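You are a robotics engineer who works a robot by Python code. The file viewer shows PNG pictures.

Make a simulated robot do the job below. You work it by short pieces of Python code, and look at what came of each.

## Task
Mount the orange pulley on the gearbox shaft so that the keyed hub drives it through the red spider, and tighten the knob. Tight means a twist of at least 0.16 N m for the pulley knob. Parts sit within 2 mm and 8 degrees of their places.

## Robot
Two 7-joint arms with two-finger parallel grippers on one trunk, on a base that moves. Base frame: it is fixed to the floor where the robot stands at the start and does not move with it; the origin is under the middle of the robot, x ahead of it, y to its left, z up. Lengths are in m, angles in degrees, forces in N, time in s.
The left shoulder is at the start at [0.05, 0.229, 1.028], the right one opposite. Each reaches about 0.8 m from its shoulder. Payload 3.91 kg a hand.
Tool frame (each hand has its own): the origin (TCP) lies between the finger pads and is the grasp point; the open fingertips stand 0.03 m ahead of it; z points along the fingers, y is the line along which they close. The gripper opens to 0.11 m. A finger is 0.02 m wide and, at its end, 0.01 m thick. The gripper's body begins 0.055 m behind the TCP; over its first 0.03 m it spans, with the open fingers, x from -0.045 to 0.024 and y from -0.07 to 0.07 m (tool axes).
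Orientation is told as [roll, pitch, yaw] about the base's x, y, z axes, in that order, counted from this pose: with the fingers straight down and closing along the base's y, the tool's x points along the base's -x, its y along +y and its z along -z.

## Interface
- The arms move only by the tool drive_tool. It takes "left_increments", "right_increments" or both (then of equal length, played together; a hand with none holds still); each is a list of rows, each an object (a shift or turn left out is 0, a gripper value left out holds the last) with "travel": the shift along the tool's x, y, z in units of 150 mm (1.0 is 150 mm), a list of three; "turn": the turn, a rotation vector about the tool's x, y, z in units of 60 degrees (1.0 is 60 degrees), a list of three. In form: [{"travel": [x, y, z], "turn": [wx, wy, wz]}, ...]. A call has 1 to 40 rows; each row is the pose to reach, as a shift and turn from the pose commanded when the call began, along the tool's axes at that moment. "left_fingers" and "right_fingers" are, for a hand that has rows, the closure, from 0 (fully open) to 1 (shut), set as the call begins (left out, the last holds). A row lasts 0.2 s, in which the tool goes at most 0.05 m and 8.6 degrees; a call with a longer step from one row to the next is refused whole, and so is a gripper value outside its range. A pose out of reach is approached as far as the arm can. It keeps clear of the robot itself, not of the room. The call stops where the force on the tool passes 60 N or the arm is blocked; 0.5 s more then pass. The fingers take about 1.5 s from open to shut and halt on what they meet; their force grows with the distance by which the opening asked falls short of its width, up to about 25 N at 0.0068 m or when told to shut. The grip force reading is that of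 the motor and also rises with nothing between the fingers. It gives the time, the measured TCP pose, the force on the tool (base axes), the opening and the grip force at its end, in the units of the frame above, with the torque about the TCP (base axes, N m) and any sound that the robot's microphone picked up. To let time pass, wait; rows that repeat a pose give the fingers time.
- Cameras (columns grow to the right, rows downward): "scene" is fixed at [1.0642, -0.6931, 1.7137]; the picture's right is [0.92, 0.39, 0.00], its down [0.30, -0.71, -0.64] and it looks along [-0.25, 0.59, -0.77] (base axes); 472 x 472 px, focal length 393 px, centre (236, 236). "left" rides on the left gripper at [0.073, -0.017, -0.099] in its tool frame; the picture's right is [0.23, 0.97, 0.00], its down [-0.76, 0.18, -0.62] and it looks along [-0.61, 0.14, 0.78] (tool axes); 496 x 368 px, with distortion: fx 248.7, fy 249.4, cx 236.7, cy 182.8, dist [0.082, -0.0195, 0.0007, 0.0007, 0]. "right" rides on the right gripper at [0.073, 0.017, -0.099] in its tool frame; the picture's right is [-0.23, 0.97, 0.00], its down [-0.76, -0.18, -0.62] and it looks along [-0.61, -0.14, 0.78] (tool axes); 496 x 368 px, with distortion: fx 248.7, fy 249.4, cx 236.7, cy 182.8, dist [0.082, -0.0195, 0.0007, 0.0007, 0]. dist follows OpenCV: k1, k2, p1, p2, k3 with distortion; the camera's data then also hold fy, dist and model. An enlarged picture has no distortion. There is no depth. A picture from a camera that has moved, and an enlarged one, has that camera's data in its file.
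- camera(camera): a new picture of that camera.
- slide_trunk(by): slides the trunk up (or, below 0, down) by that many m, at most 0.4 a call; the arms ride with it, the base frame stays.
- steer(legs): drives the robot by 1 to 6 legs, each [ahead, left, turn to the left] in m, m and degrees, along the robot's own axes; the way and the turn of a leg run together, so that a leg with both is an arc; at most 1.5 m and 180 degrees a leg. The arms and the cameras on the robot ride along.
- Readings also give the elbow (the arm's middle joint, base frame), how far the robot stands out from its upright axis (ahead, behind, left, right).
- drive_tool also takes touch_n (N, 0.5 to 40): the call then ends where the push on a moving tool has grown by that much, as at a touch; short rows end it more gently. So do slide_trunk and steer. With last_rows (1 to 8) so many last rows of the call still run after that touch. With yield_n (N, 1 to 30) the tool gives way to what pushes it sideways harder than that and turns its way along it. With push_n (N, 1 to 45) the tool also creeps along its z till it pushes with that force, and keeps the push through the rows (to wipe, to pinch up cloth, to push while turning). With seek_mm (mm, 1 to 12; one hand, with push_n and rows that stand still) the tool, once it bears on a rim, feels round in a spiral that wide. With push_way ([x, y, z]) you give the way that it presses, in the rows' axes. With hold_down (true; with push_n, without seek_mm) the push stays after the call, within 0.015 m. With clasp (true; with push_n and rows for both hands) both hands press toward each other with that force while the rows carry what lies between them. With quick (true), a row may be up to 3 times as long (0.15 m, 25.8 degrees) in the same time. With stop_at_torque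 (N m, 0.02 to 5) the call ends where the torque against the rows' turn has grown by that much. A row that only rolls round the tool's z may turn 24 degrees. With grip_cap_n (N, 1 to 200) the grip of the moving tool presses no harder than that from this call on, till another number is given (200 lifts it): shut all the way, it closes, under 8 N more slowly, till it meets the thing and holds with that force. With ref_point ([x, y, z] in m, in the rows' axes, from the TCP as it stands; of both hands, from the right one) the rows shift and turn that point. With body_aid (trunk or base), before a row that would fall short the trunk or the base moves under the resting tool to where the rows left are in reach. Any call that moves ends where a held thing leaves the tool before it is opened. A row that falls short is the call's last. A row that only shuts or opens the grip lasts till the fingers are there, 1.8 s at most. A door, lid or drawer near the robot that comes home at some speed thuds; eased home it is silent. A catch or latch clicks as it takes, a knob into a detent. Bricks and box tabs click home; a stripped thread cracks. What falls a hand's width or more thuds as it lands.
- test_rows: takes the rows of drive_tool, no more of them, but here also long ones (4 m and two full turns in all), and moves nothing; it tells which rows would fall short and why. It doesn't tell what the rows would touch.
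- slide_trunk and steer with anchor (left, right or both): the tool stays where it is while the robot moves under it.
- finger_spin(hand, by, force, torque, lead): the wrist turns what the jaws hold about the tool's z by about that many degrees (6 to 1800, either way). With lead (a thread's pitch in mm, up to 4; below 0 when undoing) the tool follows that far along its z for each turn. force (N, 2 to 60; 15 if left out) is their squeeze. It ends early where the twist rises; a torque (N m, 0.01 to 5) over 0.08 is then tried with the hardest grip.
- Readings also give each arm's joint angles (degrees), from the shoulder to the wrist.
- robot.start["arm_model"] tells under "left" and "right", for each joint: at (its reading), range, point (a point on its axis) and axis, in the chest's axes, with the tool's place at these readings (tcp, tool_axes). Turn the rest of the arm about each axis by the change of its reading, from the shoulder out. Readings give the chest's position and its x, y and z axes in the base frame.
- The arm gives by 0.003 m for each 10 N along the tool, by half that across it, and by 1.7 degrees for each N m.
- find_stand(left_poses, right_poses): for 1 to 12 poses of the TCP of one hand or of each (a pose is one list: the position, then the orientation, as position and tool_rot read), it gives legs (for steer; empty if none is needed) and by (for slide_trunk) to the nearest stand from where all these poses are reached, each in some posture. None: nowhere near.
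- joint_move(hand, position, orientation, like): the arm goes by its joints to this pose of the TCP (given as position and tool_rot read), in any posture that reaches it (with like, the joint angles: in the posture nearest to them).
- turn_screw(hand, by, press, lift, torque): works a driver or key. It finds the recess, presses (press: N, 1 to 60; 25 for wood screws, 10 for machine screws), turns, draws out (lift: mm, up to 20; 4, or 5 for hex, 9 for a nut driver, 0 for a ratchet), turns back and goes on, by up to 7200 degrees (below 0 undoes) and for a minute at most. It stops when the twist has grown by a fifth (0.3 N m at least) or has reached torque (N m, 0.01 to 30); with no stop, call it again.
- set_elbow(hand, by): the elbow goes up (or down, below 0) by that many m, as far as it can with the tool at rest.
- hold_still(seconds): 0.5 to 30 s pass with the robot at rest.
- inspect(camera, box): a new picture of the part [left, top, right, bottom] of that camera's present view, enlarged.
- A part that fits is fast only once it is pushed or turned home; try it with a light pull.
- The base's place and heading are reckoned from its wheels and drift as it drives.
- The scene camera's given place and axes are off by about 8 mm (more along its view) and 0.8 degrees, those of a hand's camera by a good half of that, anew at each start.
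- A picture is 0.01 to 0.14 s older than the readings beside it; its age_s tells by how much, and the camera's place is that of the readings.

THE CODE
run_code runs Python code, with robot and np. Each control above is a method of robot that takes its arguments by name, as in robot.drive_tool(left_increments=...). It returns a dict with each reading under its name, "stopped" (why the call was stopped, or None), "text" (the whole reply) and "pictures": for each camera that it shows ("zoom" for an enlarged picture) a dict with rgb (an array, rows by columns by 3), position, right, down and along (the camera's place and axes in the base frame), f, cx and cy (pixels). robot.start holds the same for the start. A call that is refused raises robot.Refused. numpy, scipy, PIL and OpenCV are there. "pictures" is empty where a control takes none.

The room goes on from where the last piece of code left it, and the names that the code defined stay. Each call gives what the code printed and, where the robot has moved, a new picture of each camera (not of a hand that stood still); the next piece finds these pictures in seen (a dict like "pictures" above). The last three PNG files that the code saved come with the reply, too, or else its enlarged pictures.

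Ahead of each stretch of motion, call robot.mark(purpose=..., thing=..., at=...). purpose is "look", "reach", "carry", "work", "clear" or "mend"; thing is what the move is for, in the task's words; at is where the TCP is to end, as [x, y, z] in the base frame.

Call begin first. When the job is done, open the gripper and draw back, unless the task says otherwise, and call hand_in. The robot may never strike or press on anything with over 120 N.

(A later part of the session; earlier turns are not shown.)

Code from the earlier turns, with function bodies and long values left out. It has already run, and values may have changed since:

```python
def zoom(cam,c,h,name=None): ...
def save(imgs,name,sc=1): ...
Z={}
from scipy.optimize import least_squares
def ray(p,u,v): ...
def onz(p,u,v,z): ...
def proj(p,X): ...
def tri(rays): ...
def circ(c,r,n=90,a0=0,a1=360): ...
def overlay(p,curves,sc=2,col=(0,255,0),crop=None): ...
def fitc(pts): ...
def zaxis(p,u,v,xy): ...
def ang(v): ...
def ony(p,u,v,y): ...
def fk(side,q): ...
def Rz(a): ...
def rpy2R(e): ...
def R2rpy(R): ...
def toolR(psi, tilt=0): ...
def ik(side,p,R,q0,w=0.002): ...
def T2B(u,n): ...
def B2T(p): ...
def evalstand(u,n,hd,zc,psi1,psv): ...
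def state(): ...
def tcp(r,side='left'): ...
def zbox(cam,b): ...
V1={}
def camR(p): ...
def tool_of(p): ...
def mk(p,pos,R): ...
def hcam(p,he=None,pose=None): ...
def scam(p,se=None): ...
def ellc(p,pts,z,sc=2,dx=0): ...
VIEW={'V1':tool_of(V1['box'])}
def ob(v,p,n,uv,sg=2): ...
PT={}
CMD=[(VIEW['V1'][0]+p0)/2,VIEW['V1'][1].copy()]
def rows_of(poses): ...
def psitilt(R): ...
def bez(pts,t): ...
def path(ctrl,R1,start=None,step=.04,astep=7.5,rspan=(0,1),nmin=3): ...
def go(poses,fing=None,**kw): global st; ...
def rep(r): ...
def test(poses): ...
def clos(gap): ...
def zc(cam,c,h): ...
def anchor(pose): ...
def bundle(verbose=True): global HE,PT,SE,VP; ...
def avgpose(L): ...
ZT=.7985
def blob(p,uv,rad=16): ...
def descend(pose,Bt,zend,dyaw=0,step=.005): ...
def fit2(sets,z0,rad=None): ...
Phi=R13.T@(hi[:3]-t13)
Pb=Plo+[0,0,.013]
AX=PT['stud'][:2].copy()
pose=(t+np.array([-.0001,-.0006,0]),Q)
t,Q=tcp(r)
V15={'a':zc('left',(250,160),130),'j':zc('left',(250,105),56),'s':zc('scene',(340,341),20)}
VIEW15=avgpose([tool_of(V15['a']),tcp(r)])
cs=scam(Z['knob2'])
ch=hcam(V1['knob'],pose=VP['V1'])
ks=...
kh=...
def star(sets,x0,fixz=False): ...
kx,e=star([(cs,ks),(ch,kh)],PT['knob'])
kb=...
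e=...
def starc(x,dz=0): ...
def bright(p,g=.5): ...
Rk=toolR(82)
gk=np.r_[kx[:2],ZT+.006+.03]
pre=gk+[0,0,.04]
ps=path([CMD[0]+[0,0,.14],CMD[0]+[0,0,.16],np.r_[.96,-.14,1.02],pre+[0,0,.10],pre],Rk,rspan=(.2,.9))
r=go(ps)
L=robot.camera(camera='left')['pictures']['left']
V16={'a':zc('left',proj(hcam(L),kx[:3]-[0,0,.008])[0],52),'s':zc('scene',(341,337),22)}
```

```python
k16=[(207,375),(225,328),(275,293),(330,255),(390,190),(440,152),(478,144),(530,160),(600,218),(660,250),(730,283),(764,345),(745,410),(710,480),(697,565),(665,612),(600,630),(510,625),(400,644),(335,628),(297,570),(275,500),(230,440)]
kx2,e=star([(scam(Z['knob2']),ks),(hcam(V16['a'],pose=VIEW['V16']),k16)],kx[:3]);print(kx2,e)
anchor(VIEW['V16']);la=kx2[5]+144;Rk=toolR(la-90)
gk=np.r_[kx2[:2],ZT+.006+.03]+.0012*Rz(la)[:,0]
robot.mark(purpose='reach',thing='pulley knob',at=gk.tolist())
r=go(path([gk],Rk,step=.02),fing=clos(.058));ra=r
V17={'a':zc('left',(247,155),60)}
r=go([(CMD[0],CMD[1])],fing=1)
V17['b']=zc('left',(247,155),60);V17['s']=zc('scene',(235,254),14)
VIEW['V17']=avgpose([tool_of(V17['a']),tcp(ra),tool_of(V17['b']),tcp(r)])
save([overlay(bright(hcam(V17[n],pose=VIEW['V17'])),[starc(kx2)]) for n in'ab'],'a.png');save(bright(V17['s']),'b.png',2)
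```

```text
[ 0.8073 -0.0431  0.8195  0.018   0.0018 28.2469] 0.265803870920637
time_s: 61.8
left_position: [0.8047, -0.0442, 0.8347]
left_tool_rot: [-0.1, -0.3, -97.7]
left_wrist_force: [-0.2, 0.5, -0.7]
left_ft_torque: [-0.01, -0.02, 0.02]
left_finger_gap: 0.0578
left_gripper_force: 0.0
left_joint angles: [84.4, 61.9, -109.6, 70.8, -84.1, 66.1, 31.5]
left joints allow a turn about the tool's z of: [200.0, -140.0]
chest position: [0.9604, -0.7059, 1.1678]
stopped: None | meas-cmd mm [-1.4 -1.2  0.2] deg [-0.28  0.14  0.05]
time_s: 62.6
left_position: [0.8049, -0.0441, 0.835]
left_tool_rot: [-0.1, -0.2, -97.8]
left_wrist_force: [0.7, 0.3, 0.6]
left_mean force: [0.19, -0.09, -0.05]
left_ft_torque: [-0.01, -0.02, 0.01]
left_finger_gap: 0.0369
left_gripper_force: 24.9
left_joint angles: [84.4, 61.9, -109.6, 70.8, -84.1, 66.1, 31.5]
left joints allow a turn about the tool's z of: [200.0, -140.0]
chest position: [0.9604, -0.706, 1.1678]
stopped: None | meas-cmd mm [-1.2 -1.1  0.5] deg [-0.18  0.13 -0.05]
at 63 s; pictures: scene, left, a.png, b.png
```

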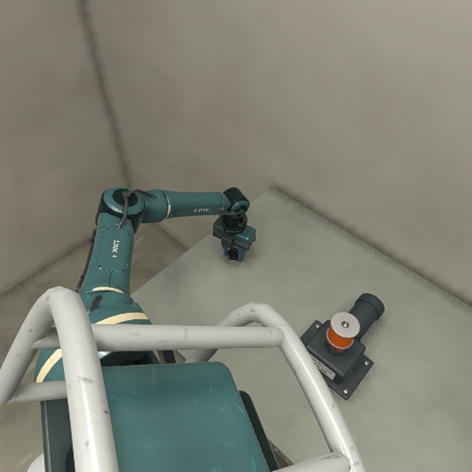

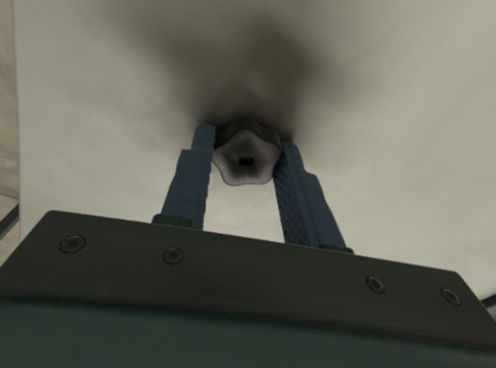

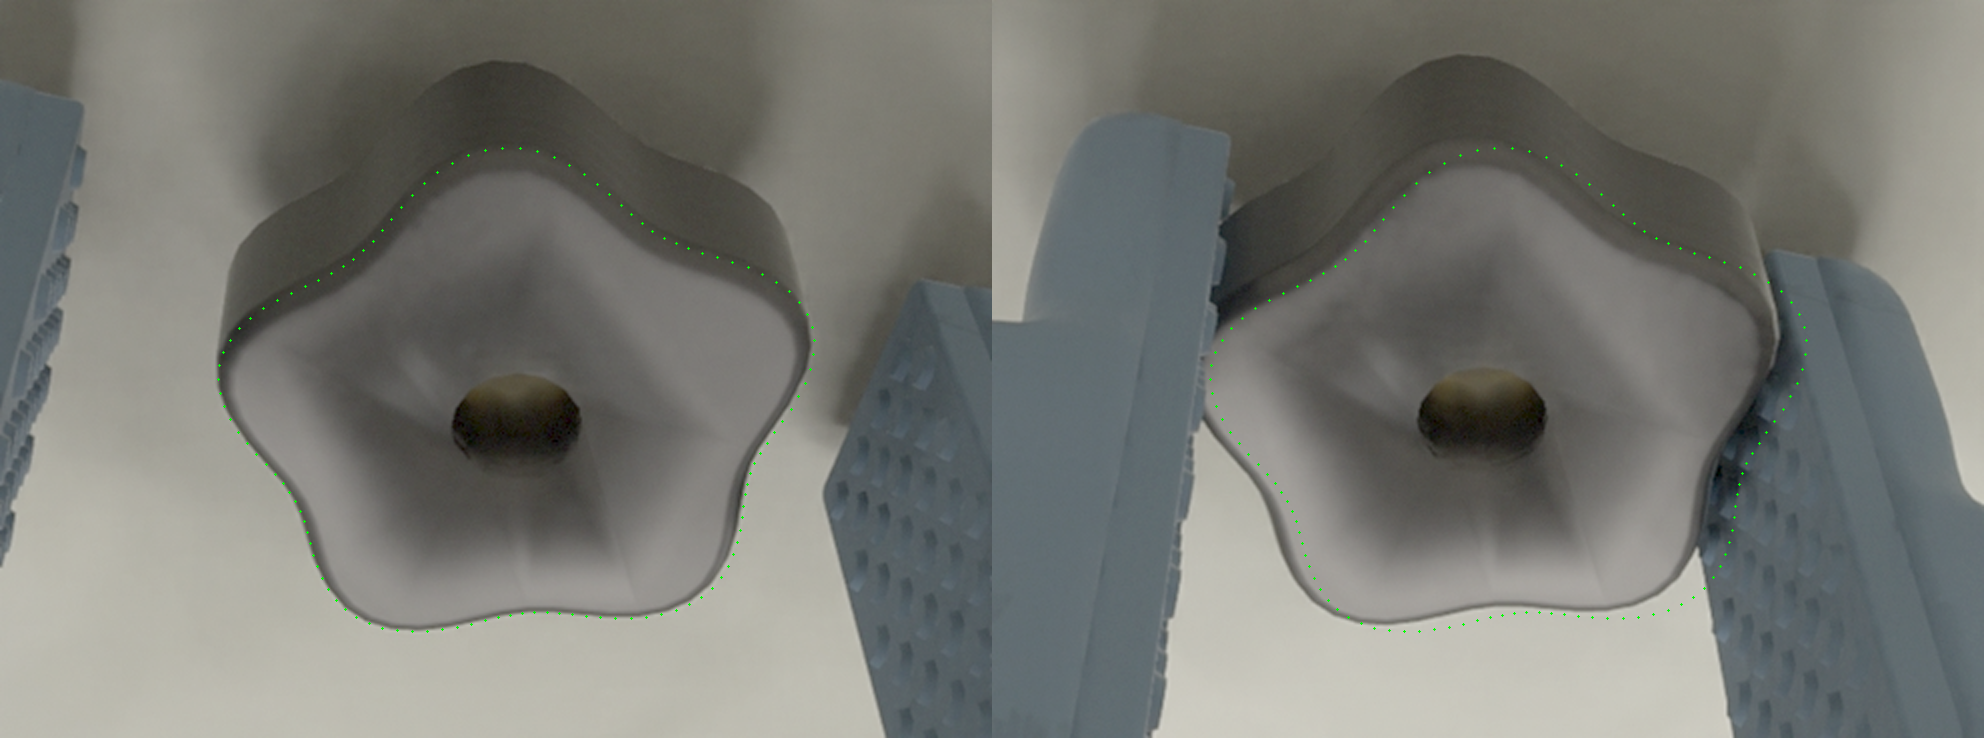

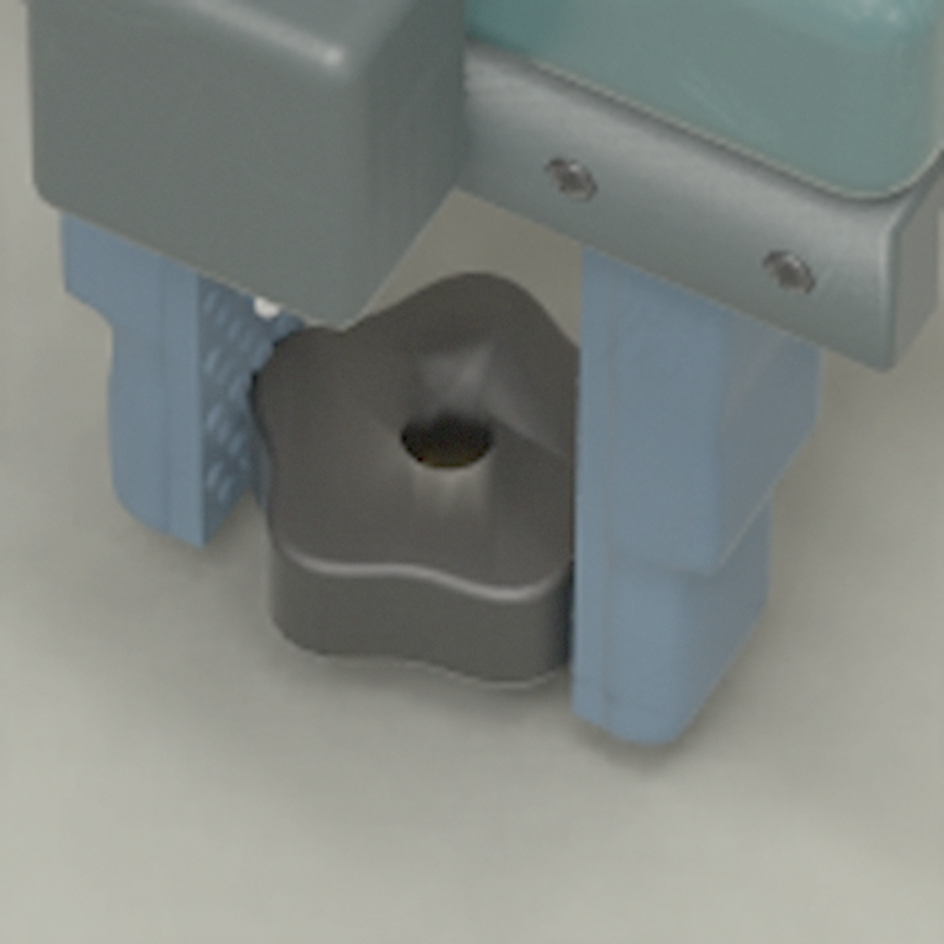

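```python
t,Q=VIEW['V17']
k17=[(u-992,v) for u,v in[(1205,420),(1250,475),(1280,530),(1305,585),(1345,617),(1390,626),(1450,617),(1510,607),(1600,612),(1660,596),(1695,550),(1708,480),(1740,418),(1777,345),(1760,290),(1700,255),(1620,228),(1560,180),(1475,140),(1410,163),(1340,235),(1280,278),(1225,305)]]
k17s=[(252,390),(272,348),(345,328),(400,308),(470,272),(525,297),(555,330),(570,565),(520,602),(460,590),(400,575),(320,576),(272,535),(268,460)]
kx3,e=star([(scam(V17['s']),k17s),(hcam(V17['b'],pose=VIEW['V17']),k17)],kx2[:3]);print(kx3,e)
kx4,e=star([(hcam(V17['b'],pose=VIEW['V17']),k17)],kx2[:3],fixz=True);print(kx4,e)
Kt=Q.T@(np.r_[(kx3[:2]+kx4[:2])/2,kx2[2]]-t);Kb=Kt+Q.T@np.array([0,0,ZT-kx2[2]]);print(Kt,Kb)
anchor(VIEW['V17']);Rq=toolR(100)
over=PT['stud']+[0,0,.007]-Rq@Kb
ps=path([CMD[0]+[0,0,.16],np.r_[CMD[0][:2]*.75+over[:2]*.25,1.06],over+[0,0,.07],over],Rq,rspan=(.1,.9))
print(np.array([q+Q@Kb for q,Q in ps[-5:]]).round(3))
robot.mark(purpose='carry',thing='pulley knob',at=(PT['stud']-Rq@Kb).tolist())
r=go(ps)
V18={'b':zc('left',(247,75),100),'k':zc('left',(247,155),60),'s':zc('scene',(346,321),20)}
VIEW['V18']=avgpose([tool_of(V18['b']),tcp(r)]);t,Q=VIEW['V18']
kk_=np.r_[t+Q@Kt,kx3[3:5],kx3[5]+100-82.2]
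cv=[circ(np.r_[AX,.9685],.0293),starc(kk_),circ(PT['stud'],.004,20)]
save([overlay(bright(hcam(V18[n],pose=VIEW['V18']),.7),cv) for n in'bk'],'a.png');save(overlay(bright(scam(V18['s']),.7),cv),'b.png')
```

```text
[ 0.8057 -0.0429  0.8192  0.0177  0.0019 28.596 ] 0.2773860758672652
[  0.8056  -0.0427   1.7186   0.0178   0.0018 100.6403] 0.17165194124129948
[0.001  0.0004 0.0153] [0.001  0.0004 0.0363]
[[ 1.052 -0.194  1.02 ]
 [ 1.084 -0.214  1.018]
 [ 1.115 -0.233  1.01 ]
 [ 1.132 -0.243  0.995]
 [ 1.135 -0.245  0.984]]
time_s: 66.3
left_position: [1.1351, -0.2472, 1.0224]
left_tool_rot: [0.2, 0.3, -79.8]
left_wrist_force: [0.3, -0.5, -0.5]
left_ft_torque: [0.01, 0.0, 0.03]
left_finger_gap: 0.037
left_gripper_force: 25.0
left_joint angles: [104.5, 25.6, -101.9, 91.0, -77.3, 84.3, 104.7]
left joints allow a turn about the tool's z of: [270.0, -70.0]
chest position: [0.9605, -0.706, 1.168]
stopped: None | meas-cmd mm [ 0.2 -1.1  2.5] deg [ 0.33 -0.14  0.2 ]
at 66 s; pictures: scene, left, a.png, b.png
```

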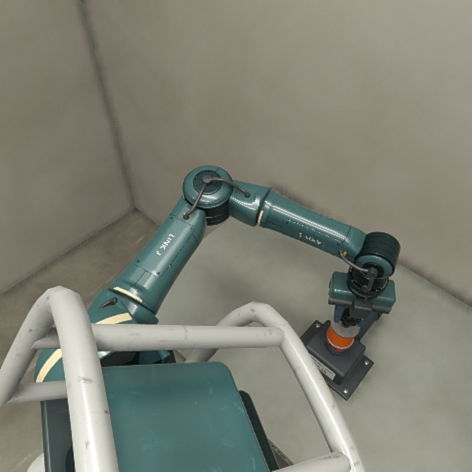

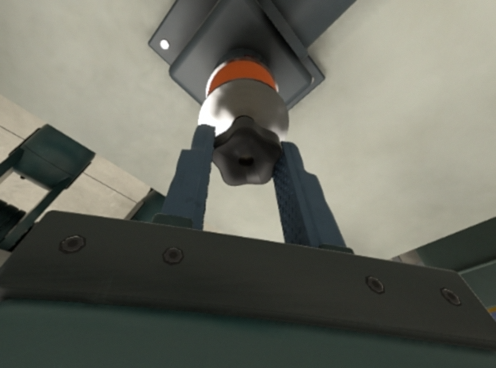

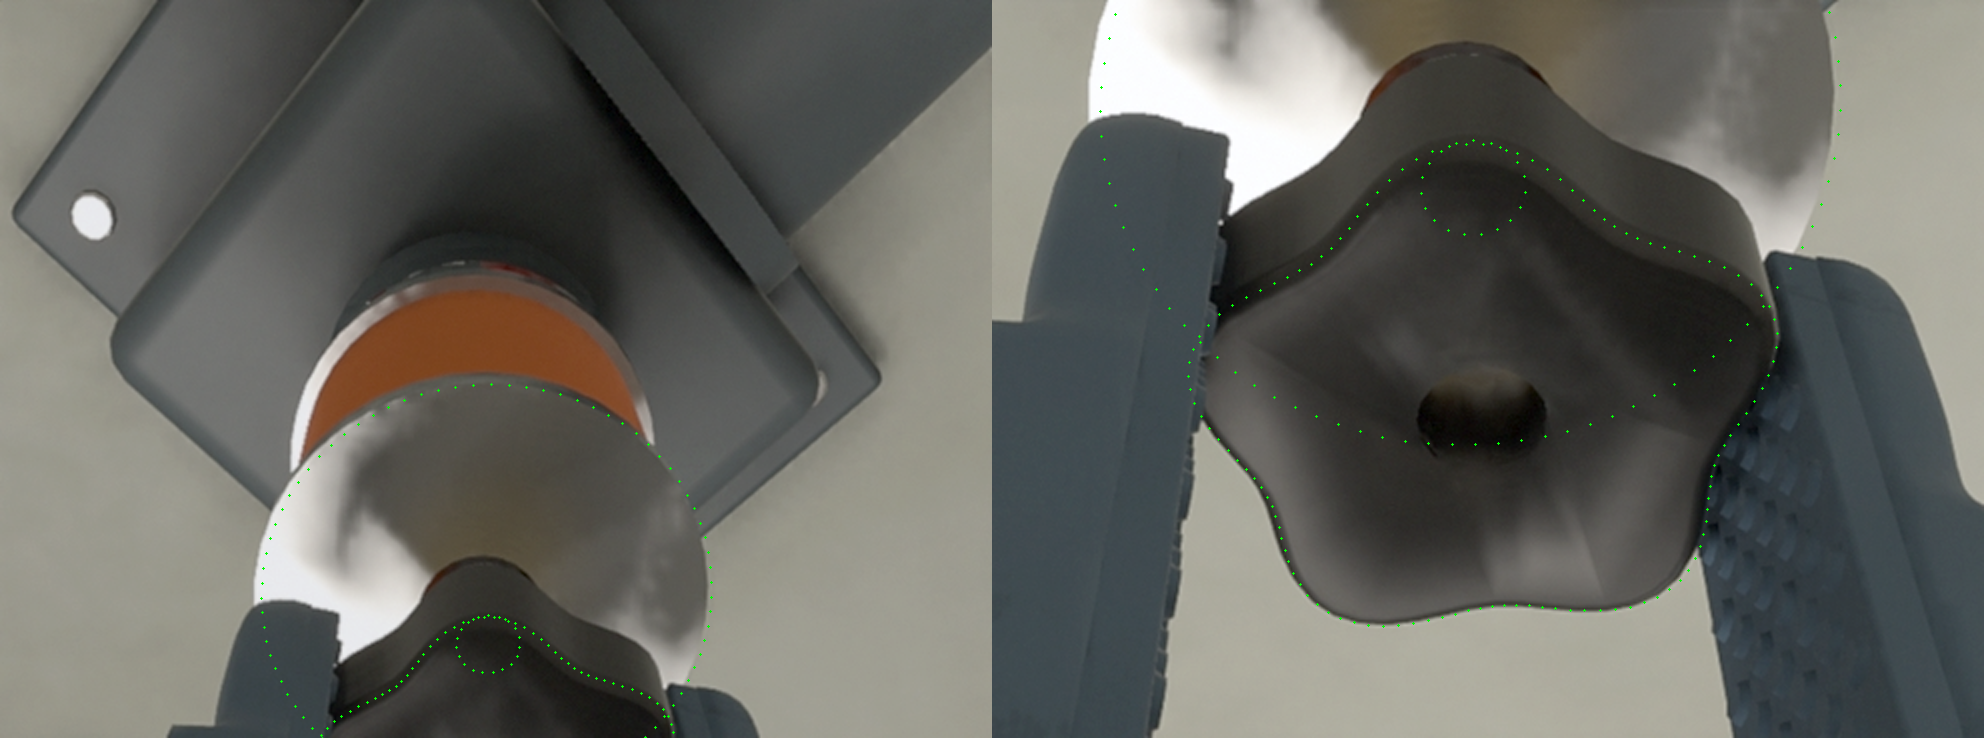

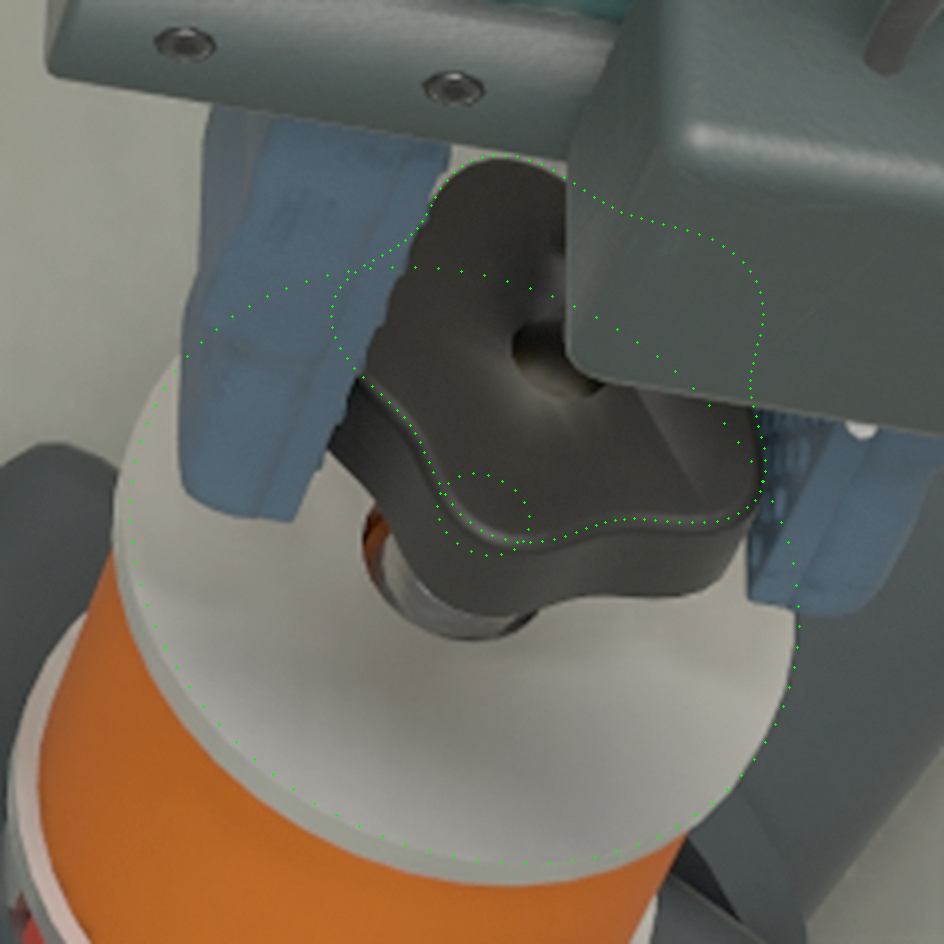

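```python
ob('V18',V18['b'],'b1',(92/2,216/2),1);bundle(False);AX=PT['stud'][:2].copy()
t,Q=VP['V18'];print(t+Q@Kb,VIEW['V18'][0]+VIEW['V18'][1]@Kb,AX)
anchor(VP['V18']);b=t+Q@Kb;Qv=toolR(100.2)
zz=[b[2]-.002,b[2]-.004]+list(np.arange(b[2]-.006,.9705,-.0015))
ps=[]
for i,z in enumerate(zz):
    w=min(1,(i+1)/2);ps.append((np.r_[(1-w)*b[:2]+w*AX,z]-Qv@Kb,Qv))
robot.mark(purpose='carry',thing='pulley knob',at=(PT['stud']-Qv@Kb).tolist())
r=go(ps,touch_n=5)
V19={'k':zc('left',(247,140),80),'s':zc('scene',(346,321),20)}
VIEW19=avgpose([tool_of(V19['k']),tcp(r)]);t,Q=VIEW19;print('knob bottom',t+Q@Kb)
kk_=np.r_[t+Q@Kt,kx3[3:5],kx3[5]+100-82.2]
cv=[circ(np.r_[AX,.9685],.0293),starc(kk_)]
save(overlay(bright(hcam(V19['k'],pose=VIEW19),.7),cv),'a.png');save(overlay(bright(scam(V19['s']),.7),cv),'b.png')
```

```text
[ 1.1356 -0.2456  0.9858] [ 1.1355 -0.2456  0.9858] [ 1.1351 -0.245 ]
time_s: 68.5
left_position: [1.1345, -0.247, 1.0108]
left_tool_rot: [-0.1, -0.2, -79.9]
left_wrist_force: [0.6, -0.2, 0.1]
left_ft_torque: [0.01, -0.06, 0.03]
left_finger_gap: 0.037
left_gripper_force: 25.2
left_joint angles: [103.3, 25.6, -102.3, 90.6, -77.7, 83.6, 104.3]
left joints allow a turn about the tool's z of: [270.0, -70.0]
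chest position: [0.9604, -0.706, 1.1679]
stopped in row 8 (left hand): the force on the tool changed by as much as was asked; the commanded pose now lies on the row's line, as far along as the tool got
stopped: stopped in row 8 (left hand): the force on the tool changed by as much as was asked; the commanded pose now lies on the row's line, as far along as the tool got | meas-cmd mm [-0.4 -0.9  3.7] deg [-0.21  0.06 -0.1 ]
knob bottom [ 1.1348 -0.2458  0.975 ]
at 68 s; pictures: scene, left, a.png, b.png
```

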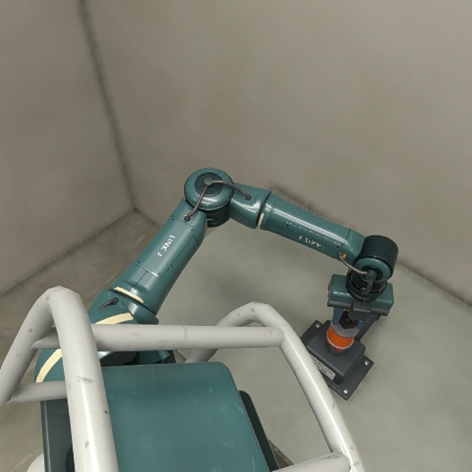

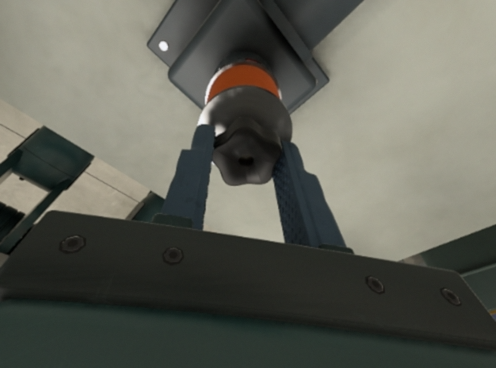

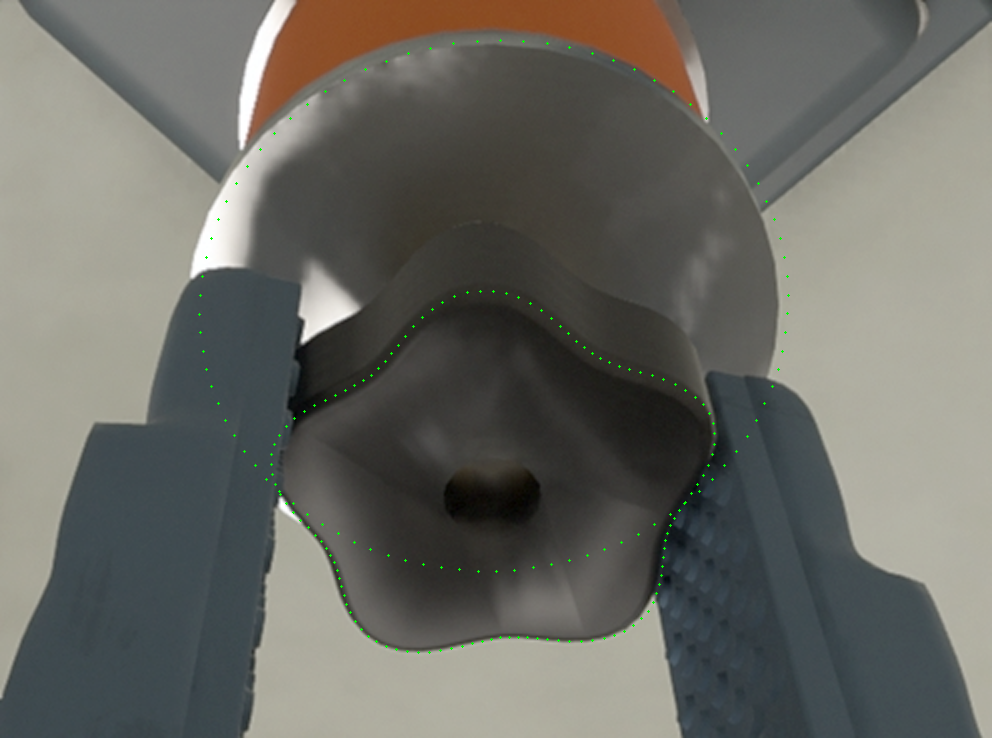

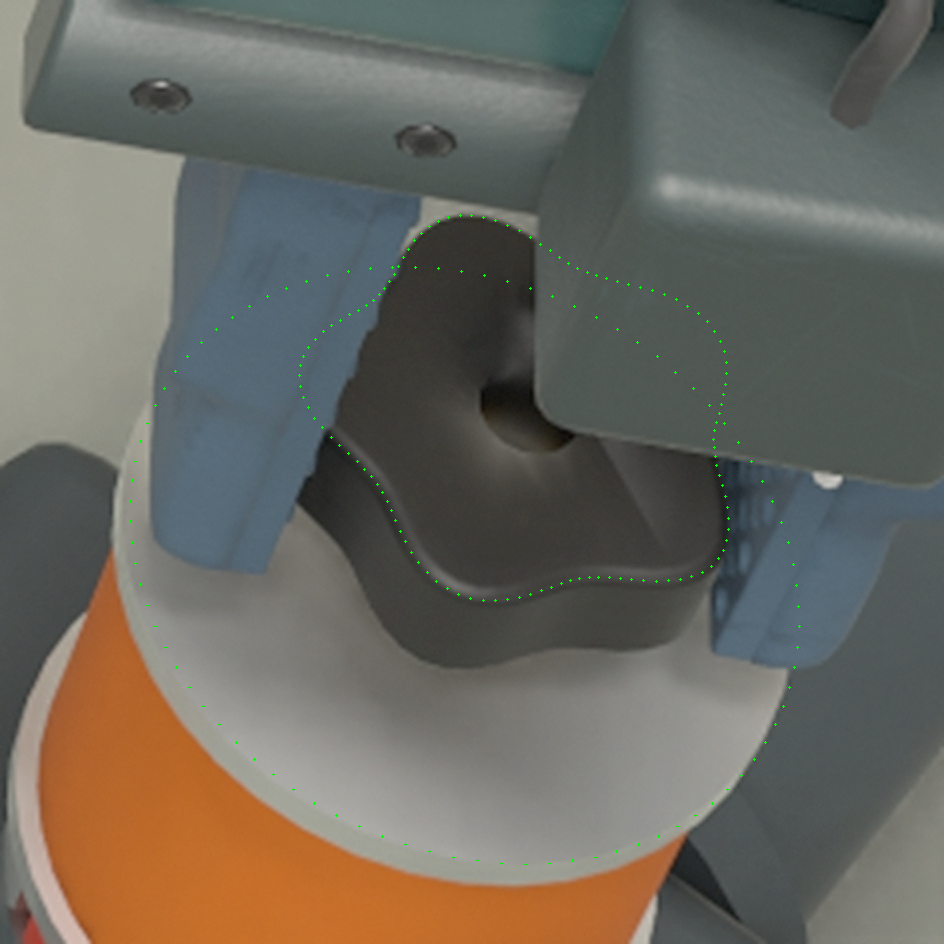

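```python
robot.mark(purpose='work',thing='pulley knob',at=(np.r_[AX,1.005]).tolist())
def spinrows(tot,step):
    n=int(np.ceil(abs(tot)/step+2));v=np.minimum(1,np.minimum(np.arange(1,n+1),np.arange(n,0,-1))/3);u=np.cumsum(v)/v.sum()
    return [dict(turn=[0,0,float(tot*x/60)]) for x in u]
ref=[float(Kb[0]),float(Kb[1]),0.]
try:
    r=robot.drive_tool(left_increments=spinrows(255,16),ref_point=ref,push_n=4,stop_at_torque=.12)
except robot.Refused as ex:
    print('refused',ex)
    r=robot.drive_tool(left_increments=spinrows(255,8.4),ref_point=ref,push_n=4,stop_at_torque=.12)
st=r;print(r['text'])
V20={'k':zc('left',(247,140),80),'s':zc('scene',(346,321),20)}
VIEW20=avgpose([tool_of(V20['k']),tcp(r)]);t,Q=VIEW20;print('knob bottom',t+Q@Kb)
kk_=np.r_[t+Q@Kt,kx3[3:5],kx3[5]+psitilt(Q)[0]-82.2]
cv=[circ(np.r_[AX,.9685],.0293),starc(kk_)]
save(overlay(bright(hcam(V20['k'],pose=VIEW20),.7),cv),'a.png');save(overlay(bright(scam(V20['s']),.7),cv),'b.png')
```

```text
time_s: 72.5
left_position: [1.1365, -0.2452, 1.0104]
left_tool_rot: [0.0, -0.2, 24.9]
left_wrist_force: [0.1, 4.0, 2.4]
left_ft_torque: [0.12, -0.01, 0.02]
left_finger_gap: 0.037
left_gripper_force: 25.0
left_joint angles: [93.9, 26.4, -89.5, 90.5, -86.7, 92.0, -149.7]
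left_elbow: [0.836, -0.2381, 1.1856]
right_position: [1.4367, -0.514, 1.1414]
right_tool_rot: [0.1, 0.0, 58.9]
right_wrist_force: [1.1, -0.2, -0.6]
right_ft_torque: [-0.02, -0.01, -0.03]
right_finger_gap: 0.1099
right_gripper_force: 0.2
right_joint angles: [-23.2, 130.7, 32.3, 105.2, 126.4, -83.1, 32.6]
right_elbow: [1.4266, -0.817, 1.356]
left joints allow a turn about the tool's z of: [20.0, -320.0]
trunk travel left (down, up): [-0.388, 0.115]
robot x, y, heading: [0.963, -0.7033, 58.8]
stands out: [0.536, 0.295, 0.408, 0.531]
chest position: [0.9605, -0.7056, 1.1679]
chest axes: [[0.517, 0.856, -0.0004], [-0.856, 0.517, -0.0002], [0.0, 0.0005, 1.0]]
knob bottom [ 1.1351 -0.2449  0.9738]
at 72 s; pictures: scene, left, a.png, b.png
```

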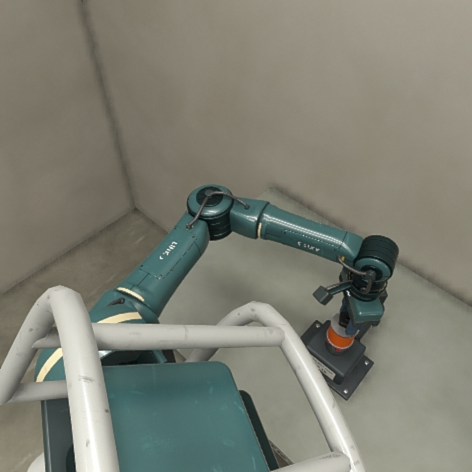

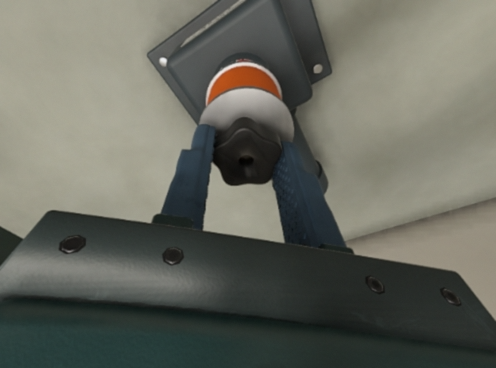

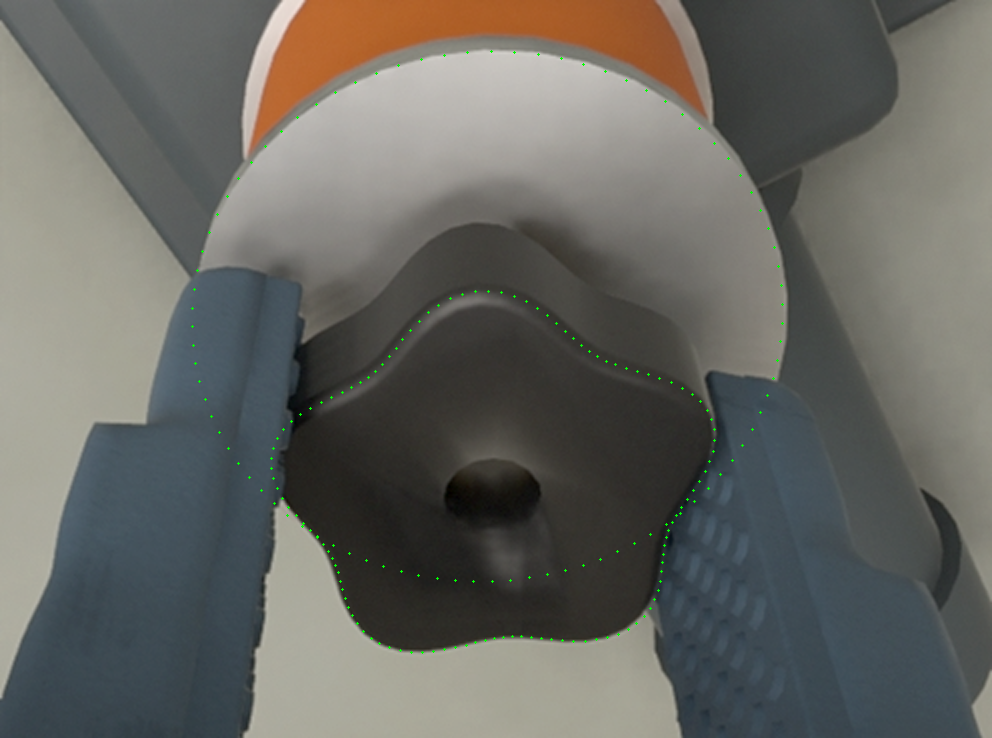

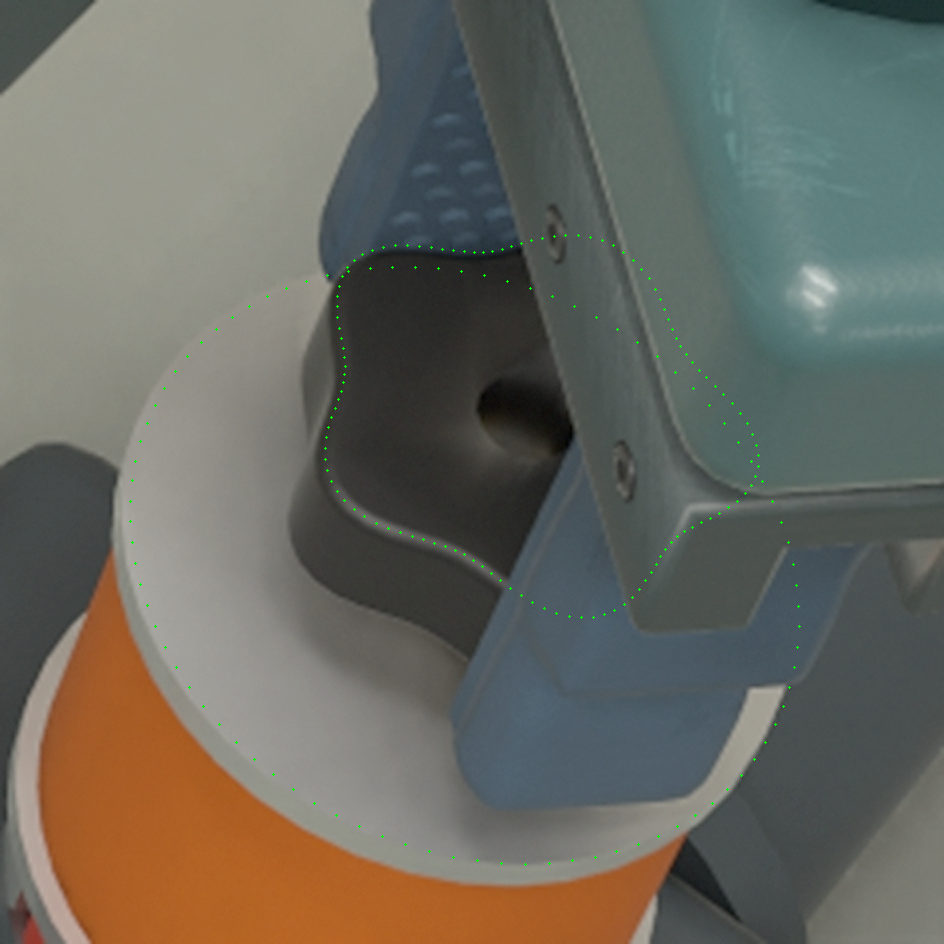

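```python
robot.mark(purpose='work',thing='pulley knob',at=(np.r_[AX,1.005]).tolist())
anchor(VIEW20)
r=go([(CMD[0],CMD[1])],fing=clos(.047))
t,Q=avgpose([tcp(r),tool_of(robot.camera(camera='left')['pictures']['left'])])
d=Q.T@np.array([-.0011,.0004,0])
rows=spinrows(-180,20)
for i,w in enumerate(rows): w['travel']=(d*w['turn'][2]/-3/.15).tolist()
r=robot.drive_tool(left_increments=rows);print(r['left_position'],r['left_tool_rot'],r['stopped'])
V21={'k':zc('left',(247,140),80),'s':zc('scene',(346,321),20)}
VIEW21=avgpose([tool_of(V21['k']),tcp(r)]);t,Q=VIEW21;print(t,AX)
cv=[starc(np.r_[t[:2],kk_[2:]])]
save(overlay(bright(hcam(V21['k'],pose=VIEW21),.7),cv),'a.png');save(overlay(bright(scam(V21['s']),.7),cv),'b.png')
```

```text
time_s: 73.4
left_position: [1.1365, -0.2452, 1.0103]
left_tool_rot: [0.0, 0.0, 24.9]
left_wrist_force: [-0.2, 0.1, 0.4]
left_mean force: [0.06, 0.25, 0.17]
left_ft_torque: [0.0, 0.02, -0.02]
left_finger_gap: 0.0468
left_gripper_force: 0.1
left_joint angles: [93.8, 26.4, -89.5, 90.4, -86.6, 92.0, -149.9]
left joints allow a turn about the tool's z of: [20.0, -320.0]
chest position: [0.9604, -0.706, 1.1679]
stopped: None | meas-cmd mm [ 0.4 -0.3  0.2] deg [-0.09  0.21  0.01]
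[1.1348, -0.2461, 1.0075] [0.3, -0.1, -154.8] None
[ 1.1349 -0.2453  1.0075] [ 1.1351 -0.245 ]
at 76 s; pictures: scene, left, a.png, b.png
```

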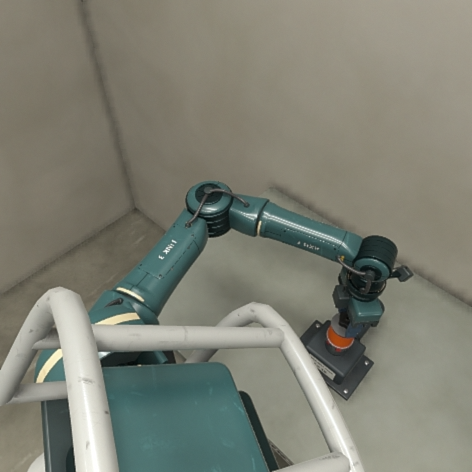

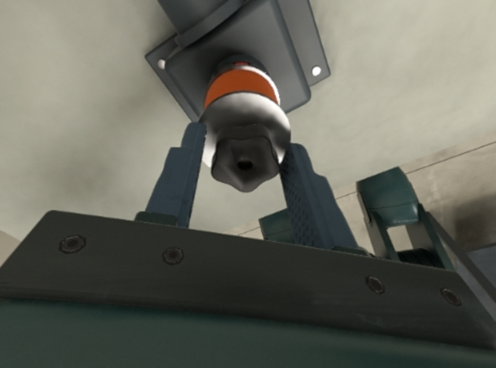

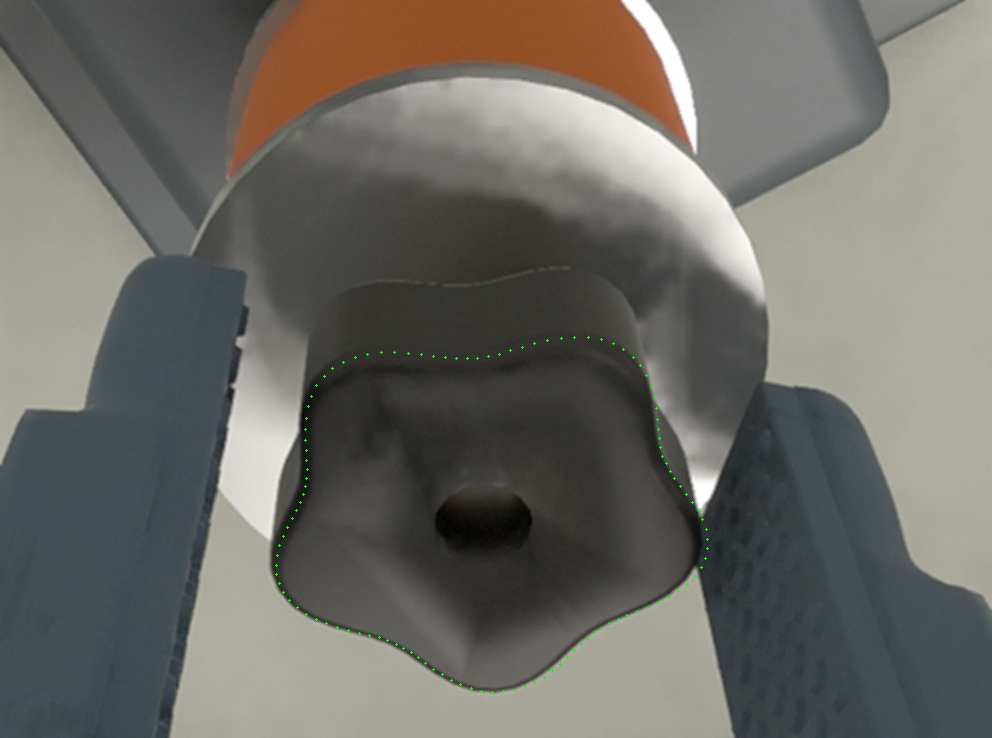

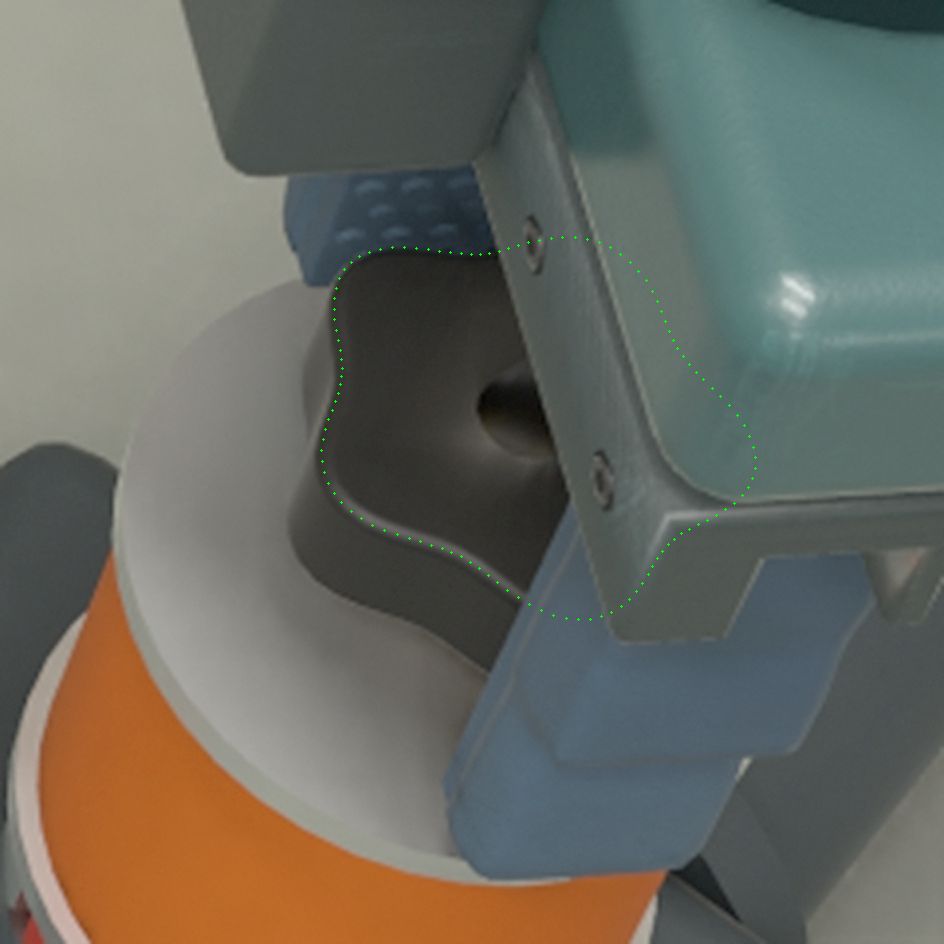

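```python
robot.mark(purpose='work',thing='pulley knob',at=(np.r_[AX,1.002]).tolist())
r=robot.finger_spin(hand='left',by=1800,force=15,torque=.25,lead=1.25);st=r
print('\n'.join(l for l in r['text'].split('\n') if not l.startswith('right')));print(r['stopped'])
V22={'k':zc('left',(247,140),80),'s':zc('scene',(346,321),20)}
VIEW22=avgpose([tool_of(V22['k']),tcp(r)]);t,Q=VIEW22;print(t,AX)
cv=[circ(np.r_[AX,.9895],.0197),circ(np.r_[AX,.9895],.004,20)]
save(overlay(bright(hcam(V22['k'],pose=VIEW22),.7),cv),'a.png');save(overlay(bright(scam(V22['s']),.7),cv),'b.png')
```

```text
time_s: 127.2
left_position: [1.1353, -0.2451, 1.0022]
left_tool_rot: [0.2, -0.1, 163.9]
left_wrist_force: [-0.3, -0.7, -1.5]
left_mean force: [-0.3, -0.18, 0.08]
left_ft_torque: [-0.03, -0.01, -0.03]
left_finger_gap: 0.0568
left_gripper_force: 0.1
left_joint angles: [85.1, 25.7, -78.6, 90.5, -94.1, 99.5, -11.0]
left_elbow: [0.8384, -0.2383, 1.1466]
trunk travel left (down, up): [-0.387, 0.116]
robot x, y, heading: [0.963, -0.7033, 58.8]
stands out: [0.545, 0.295, 0.411, 0.531]
chest position: [0.9611, -0.7046, 1.1676]
chest axes: [[0.517, 0.856, 0.0], [-0.856, 0.517, 0.0], [0.0, 0.0, 1.0]]
fingers rolled: 1179.0
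strokes: 9
stopped: the twist at the wrist rose to the torque asked for
the twist at the wrist rose to the torque asked for
[ 1.1352 -0.2448  1.0032] [ 1.1351 -0.245 ]
at 127 s; pictures: scene, left, a.png, b.png
```

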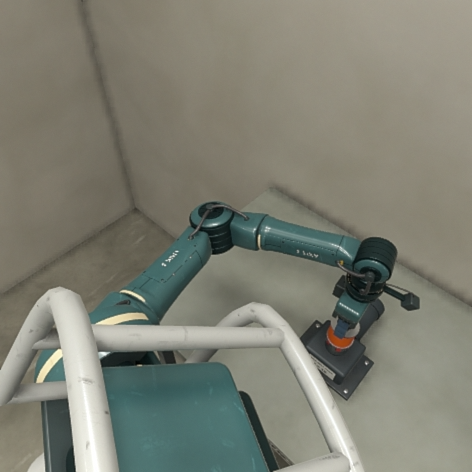

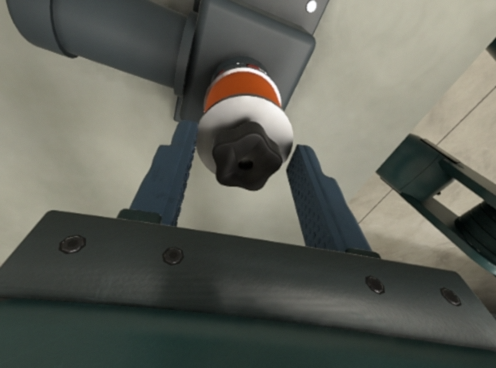

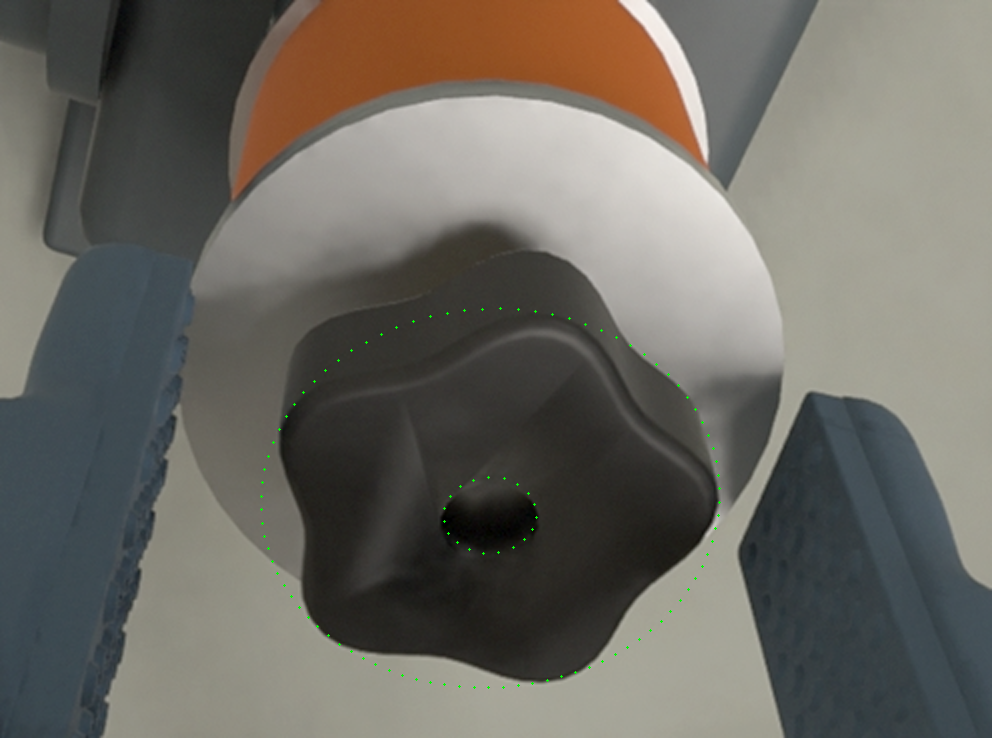

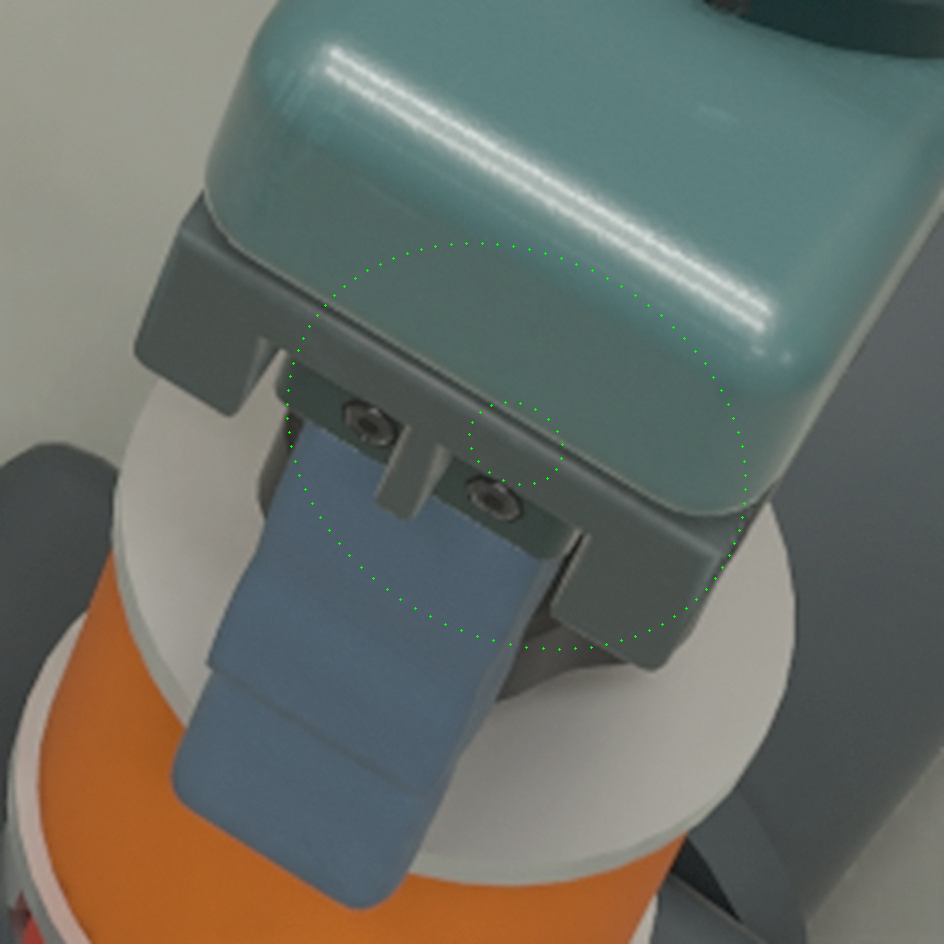

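```python
anchor(VIEW22);end=CMD[0]+[-.04,.03,.14]
robot.mark(purpose='clear',thing='pulley knob',at=end.tolist())
r=go(path([CMD[0]+[0,0,.08],CMD[0]+[0,0,.11],end],CMD[1],step=.035))
V23={'s':zc('scene',(342,335),26),'w':zc('scene',(335,350),55)}
cs=scam(V23['s'])
cv=[circ(PT['seat'],.0275),circ(PT['seat']+[0,0,.0238],.0275),circ(np.r_[AX,.9685],.0293),circ(np.r_[AX,.9895],.0197)]
save([overlay(bright(cs,.7),cv),overlay(bright(cs,.7),[])],'a.png');save([Z['box'],V23['w']],'b.png',1.5)
```

```text
time_s: 129.0
left_position: [1.0929, -0.2138, 1.1449]
left_tool_rot: [0.2, -0.1, 164.0]
left_wrist_force: [-0.6, -0.8, 0.5]
left_ft_torque: [-0.01, 0.07, 0.0]
left_finger_gap: 0.0568
left_gripper_force: 0.0
left_joint angles: [109.9, 30.6, -88.7, 84.1, -73.5, 103.1, -19.3]
left joints allow a turn about the tool's z of: [150.0, -210.0]
chest position: [0.961, -0.7047, 1.1672]
stopped: None | meas-cmd mm [-2.3  1.   1.7] deg [ 0.09 -0.01  0.11]
at 129 s; pictures: scene, left, a.png, b.png
```

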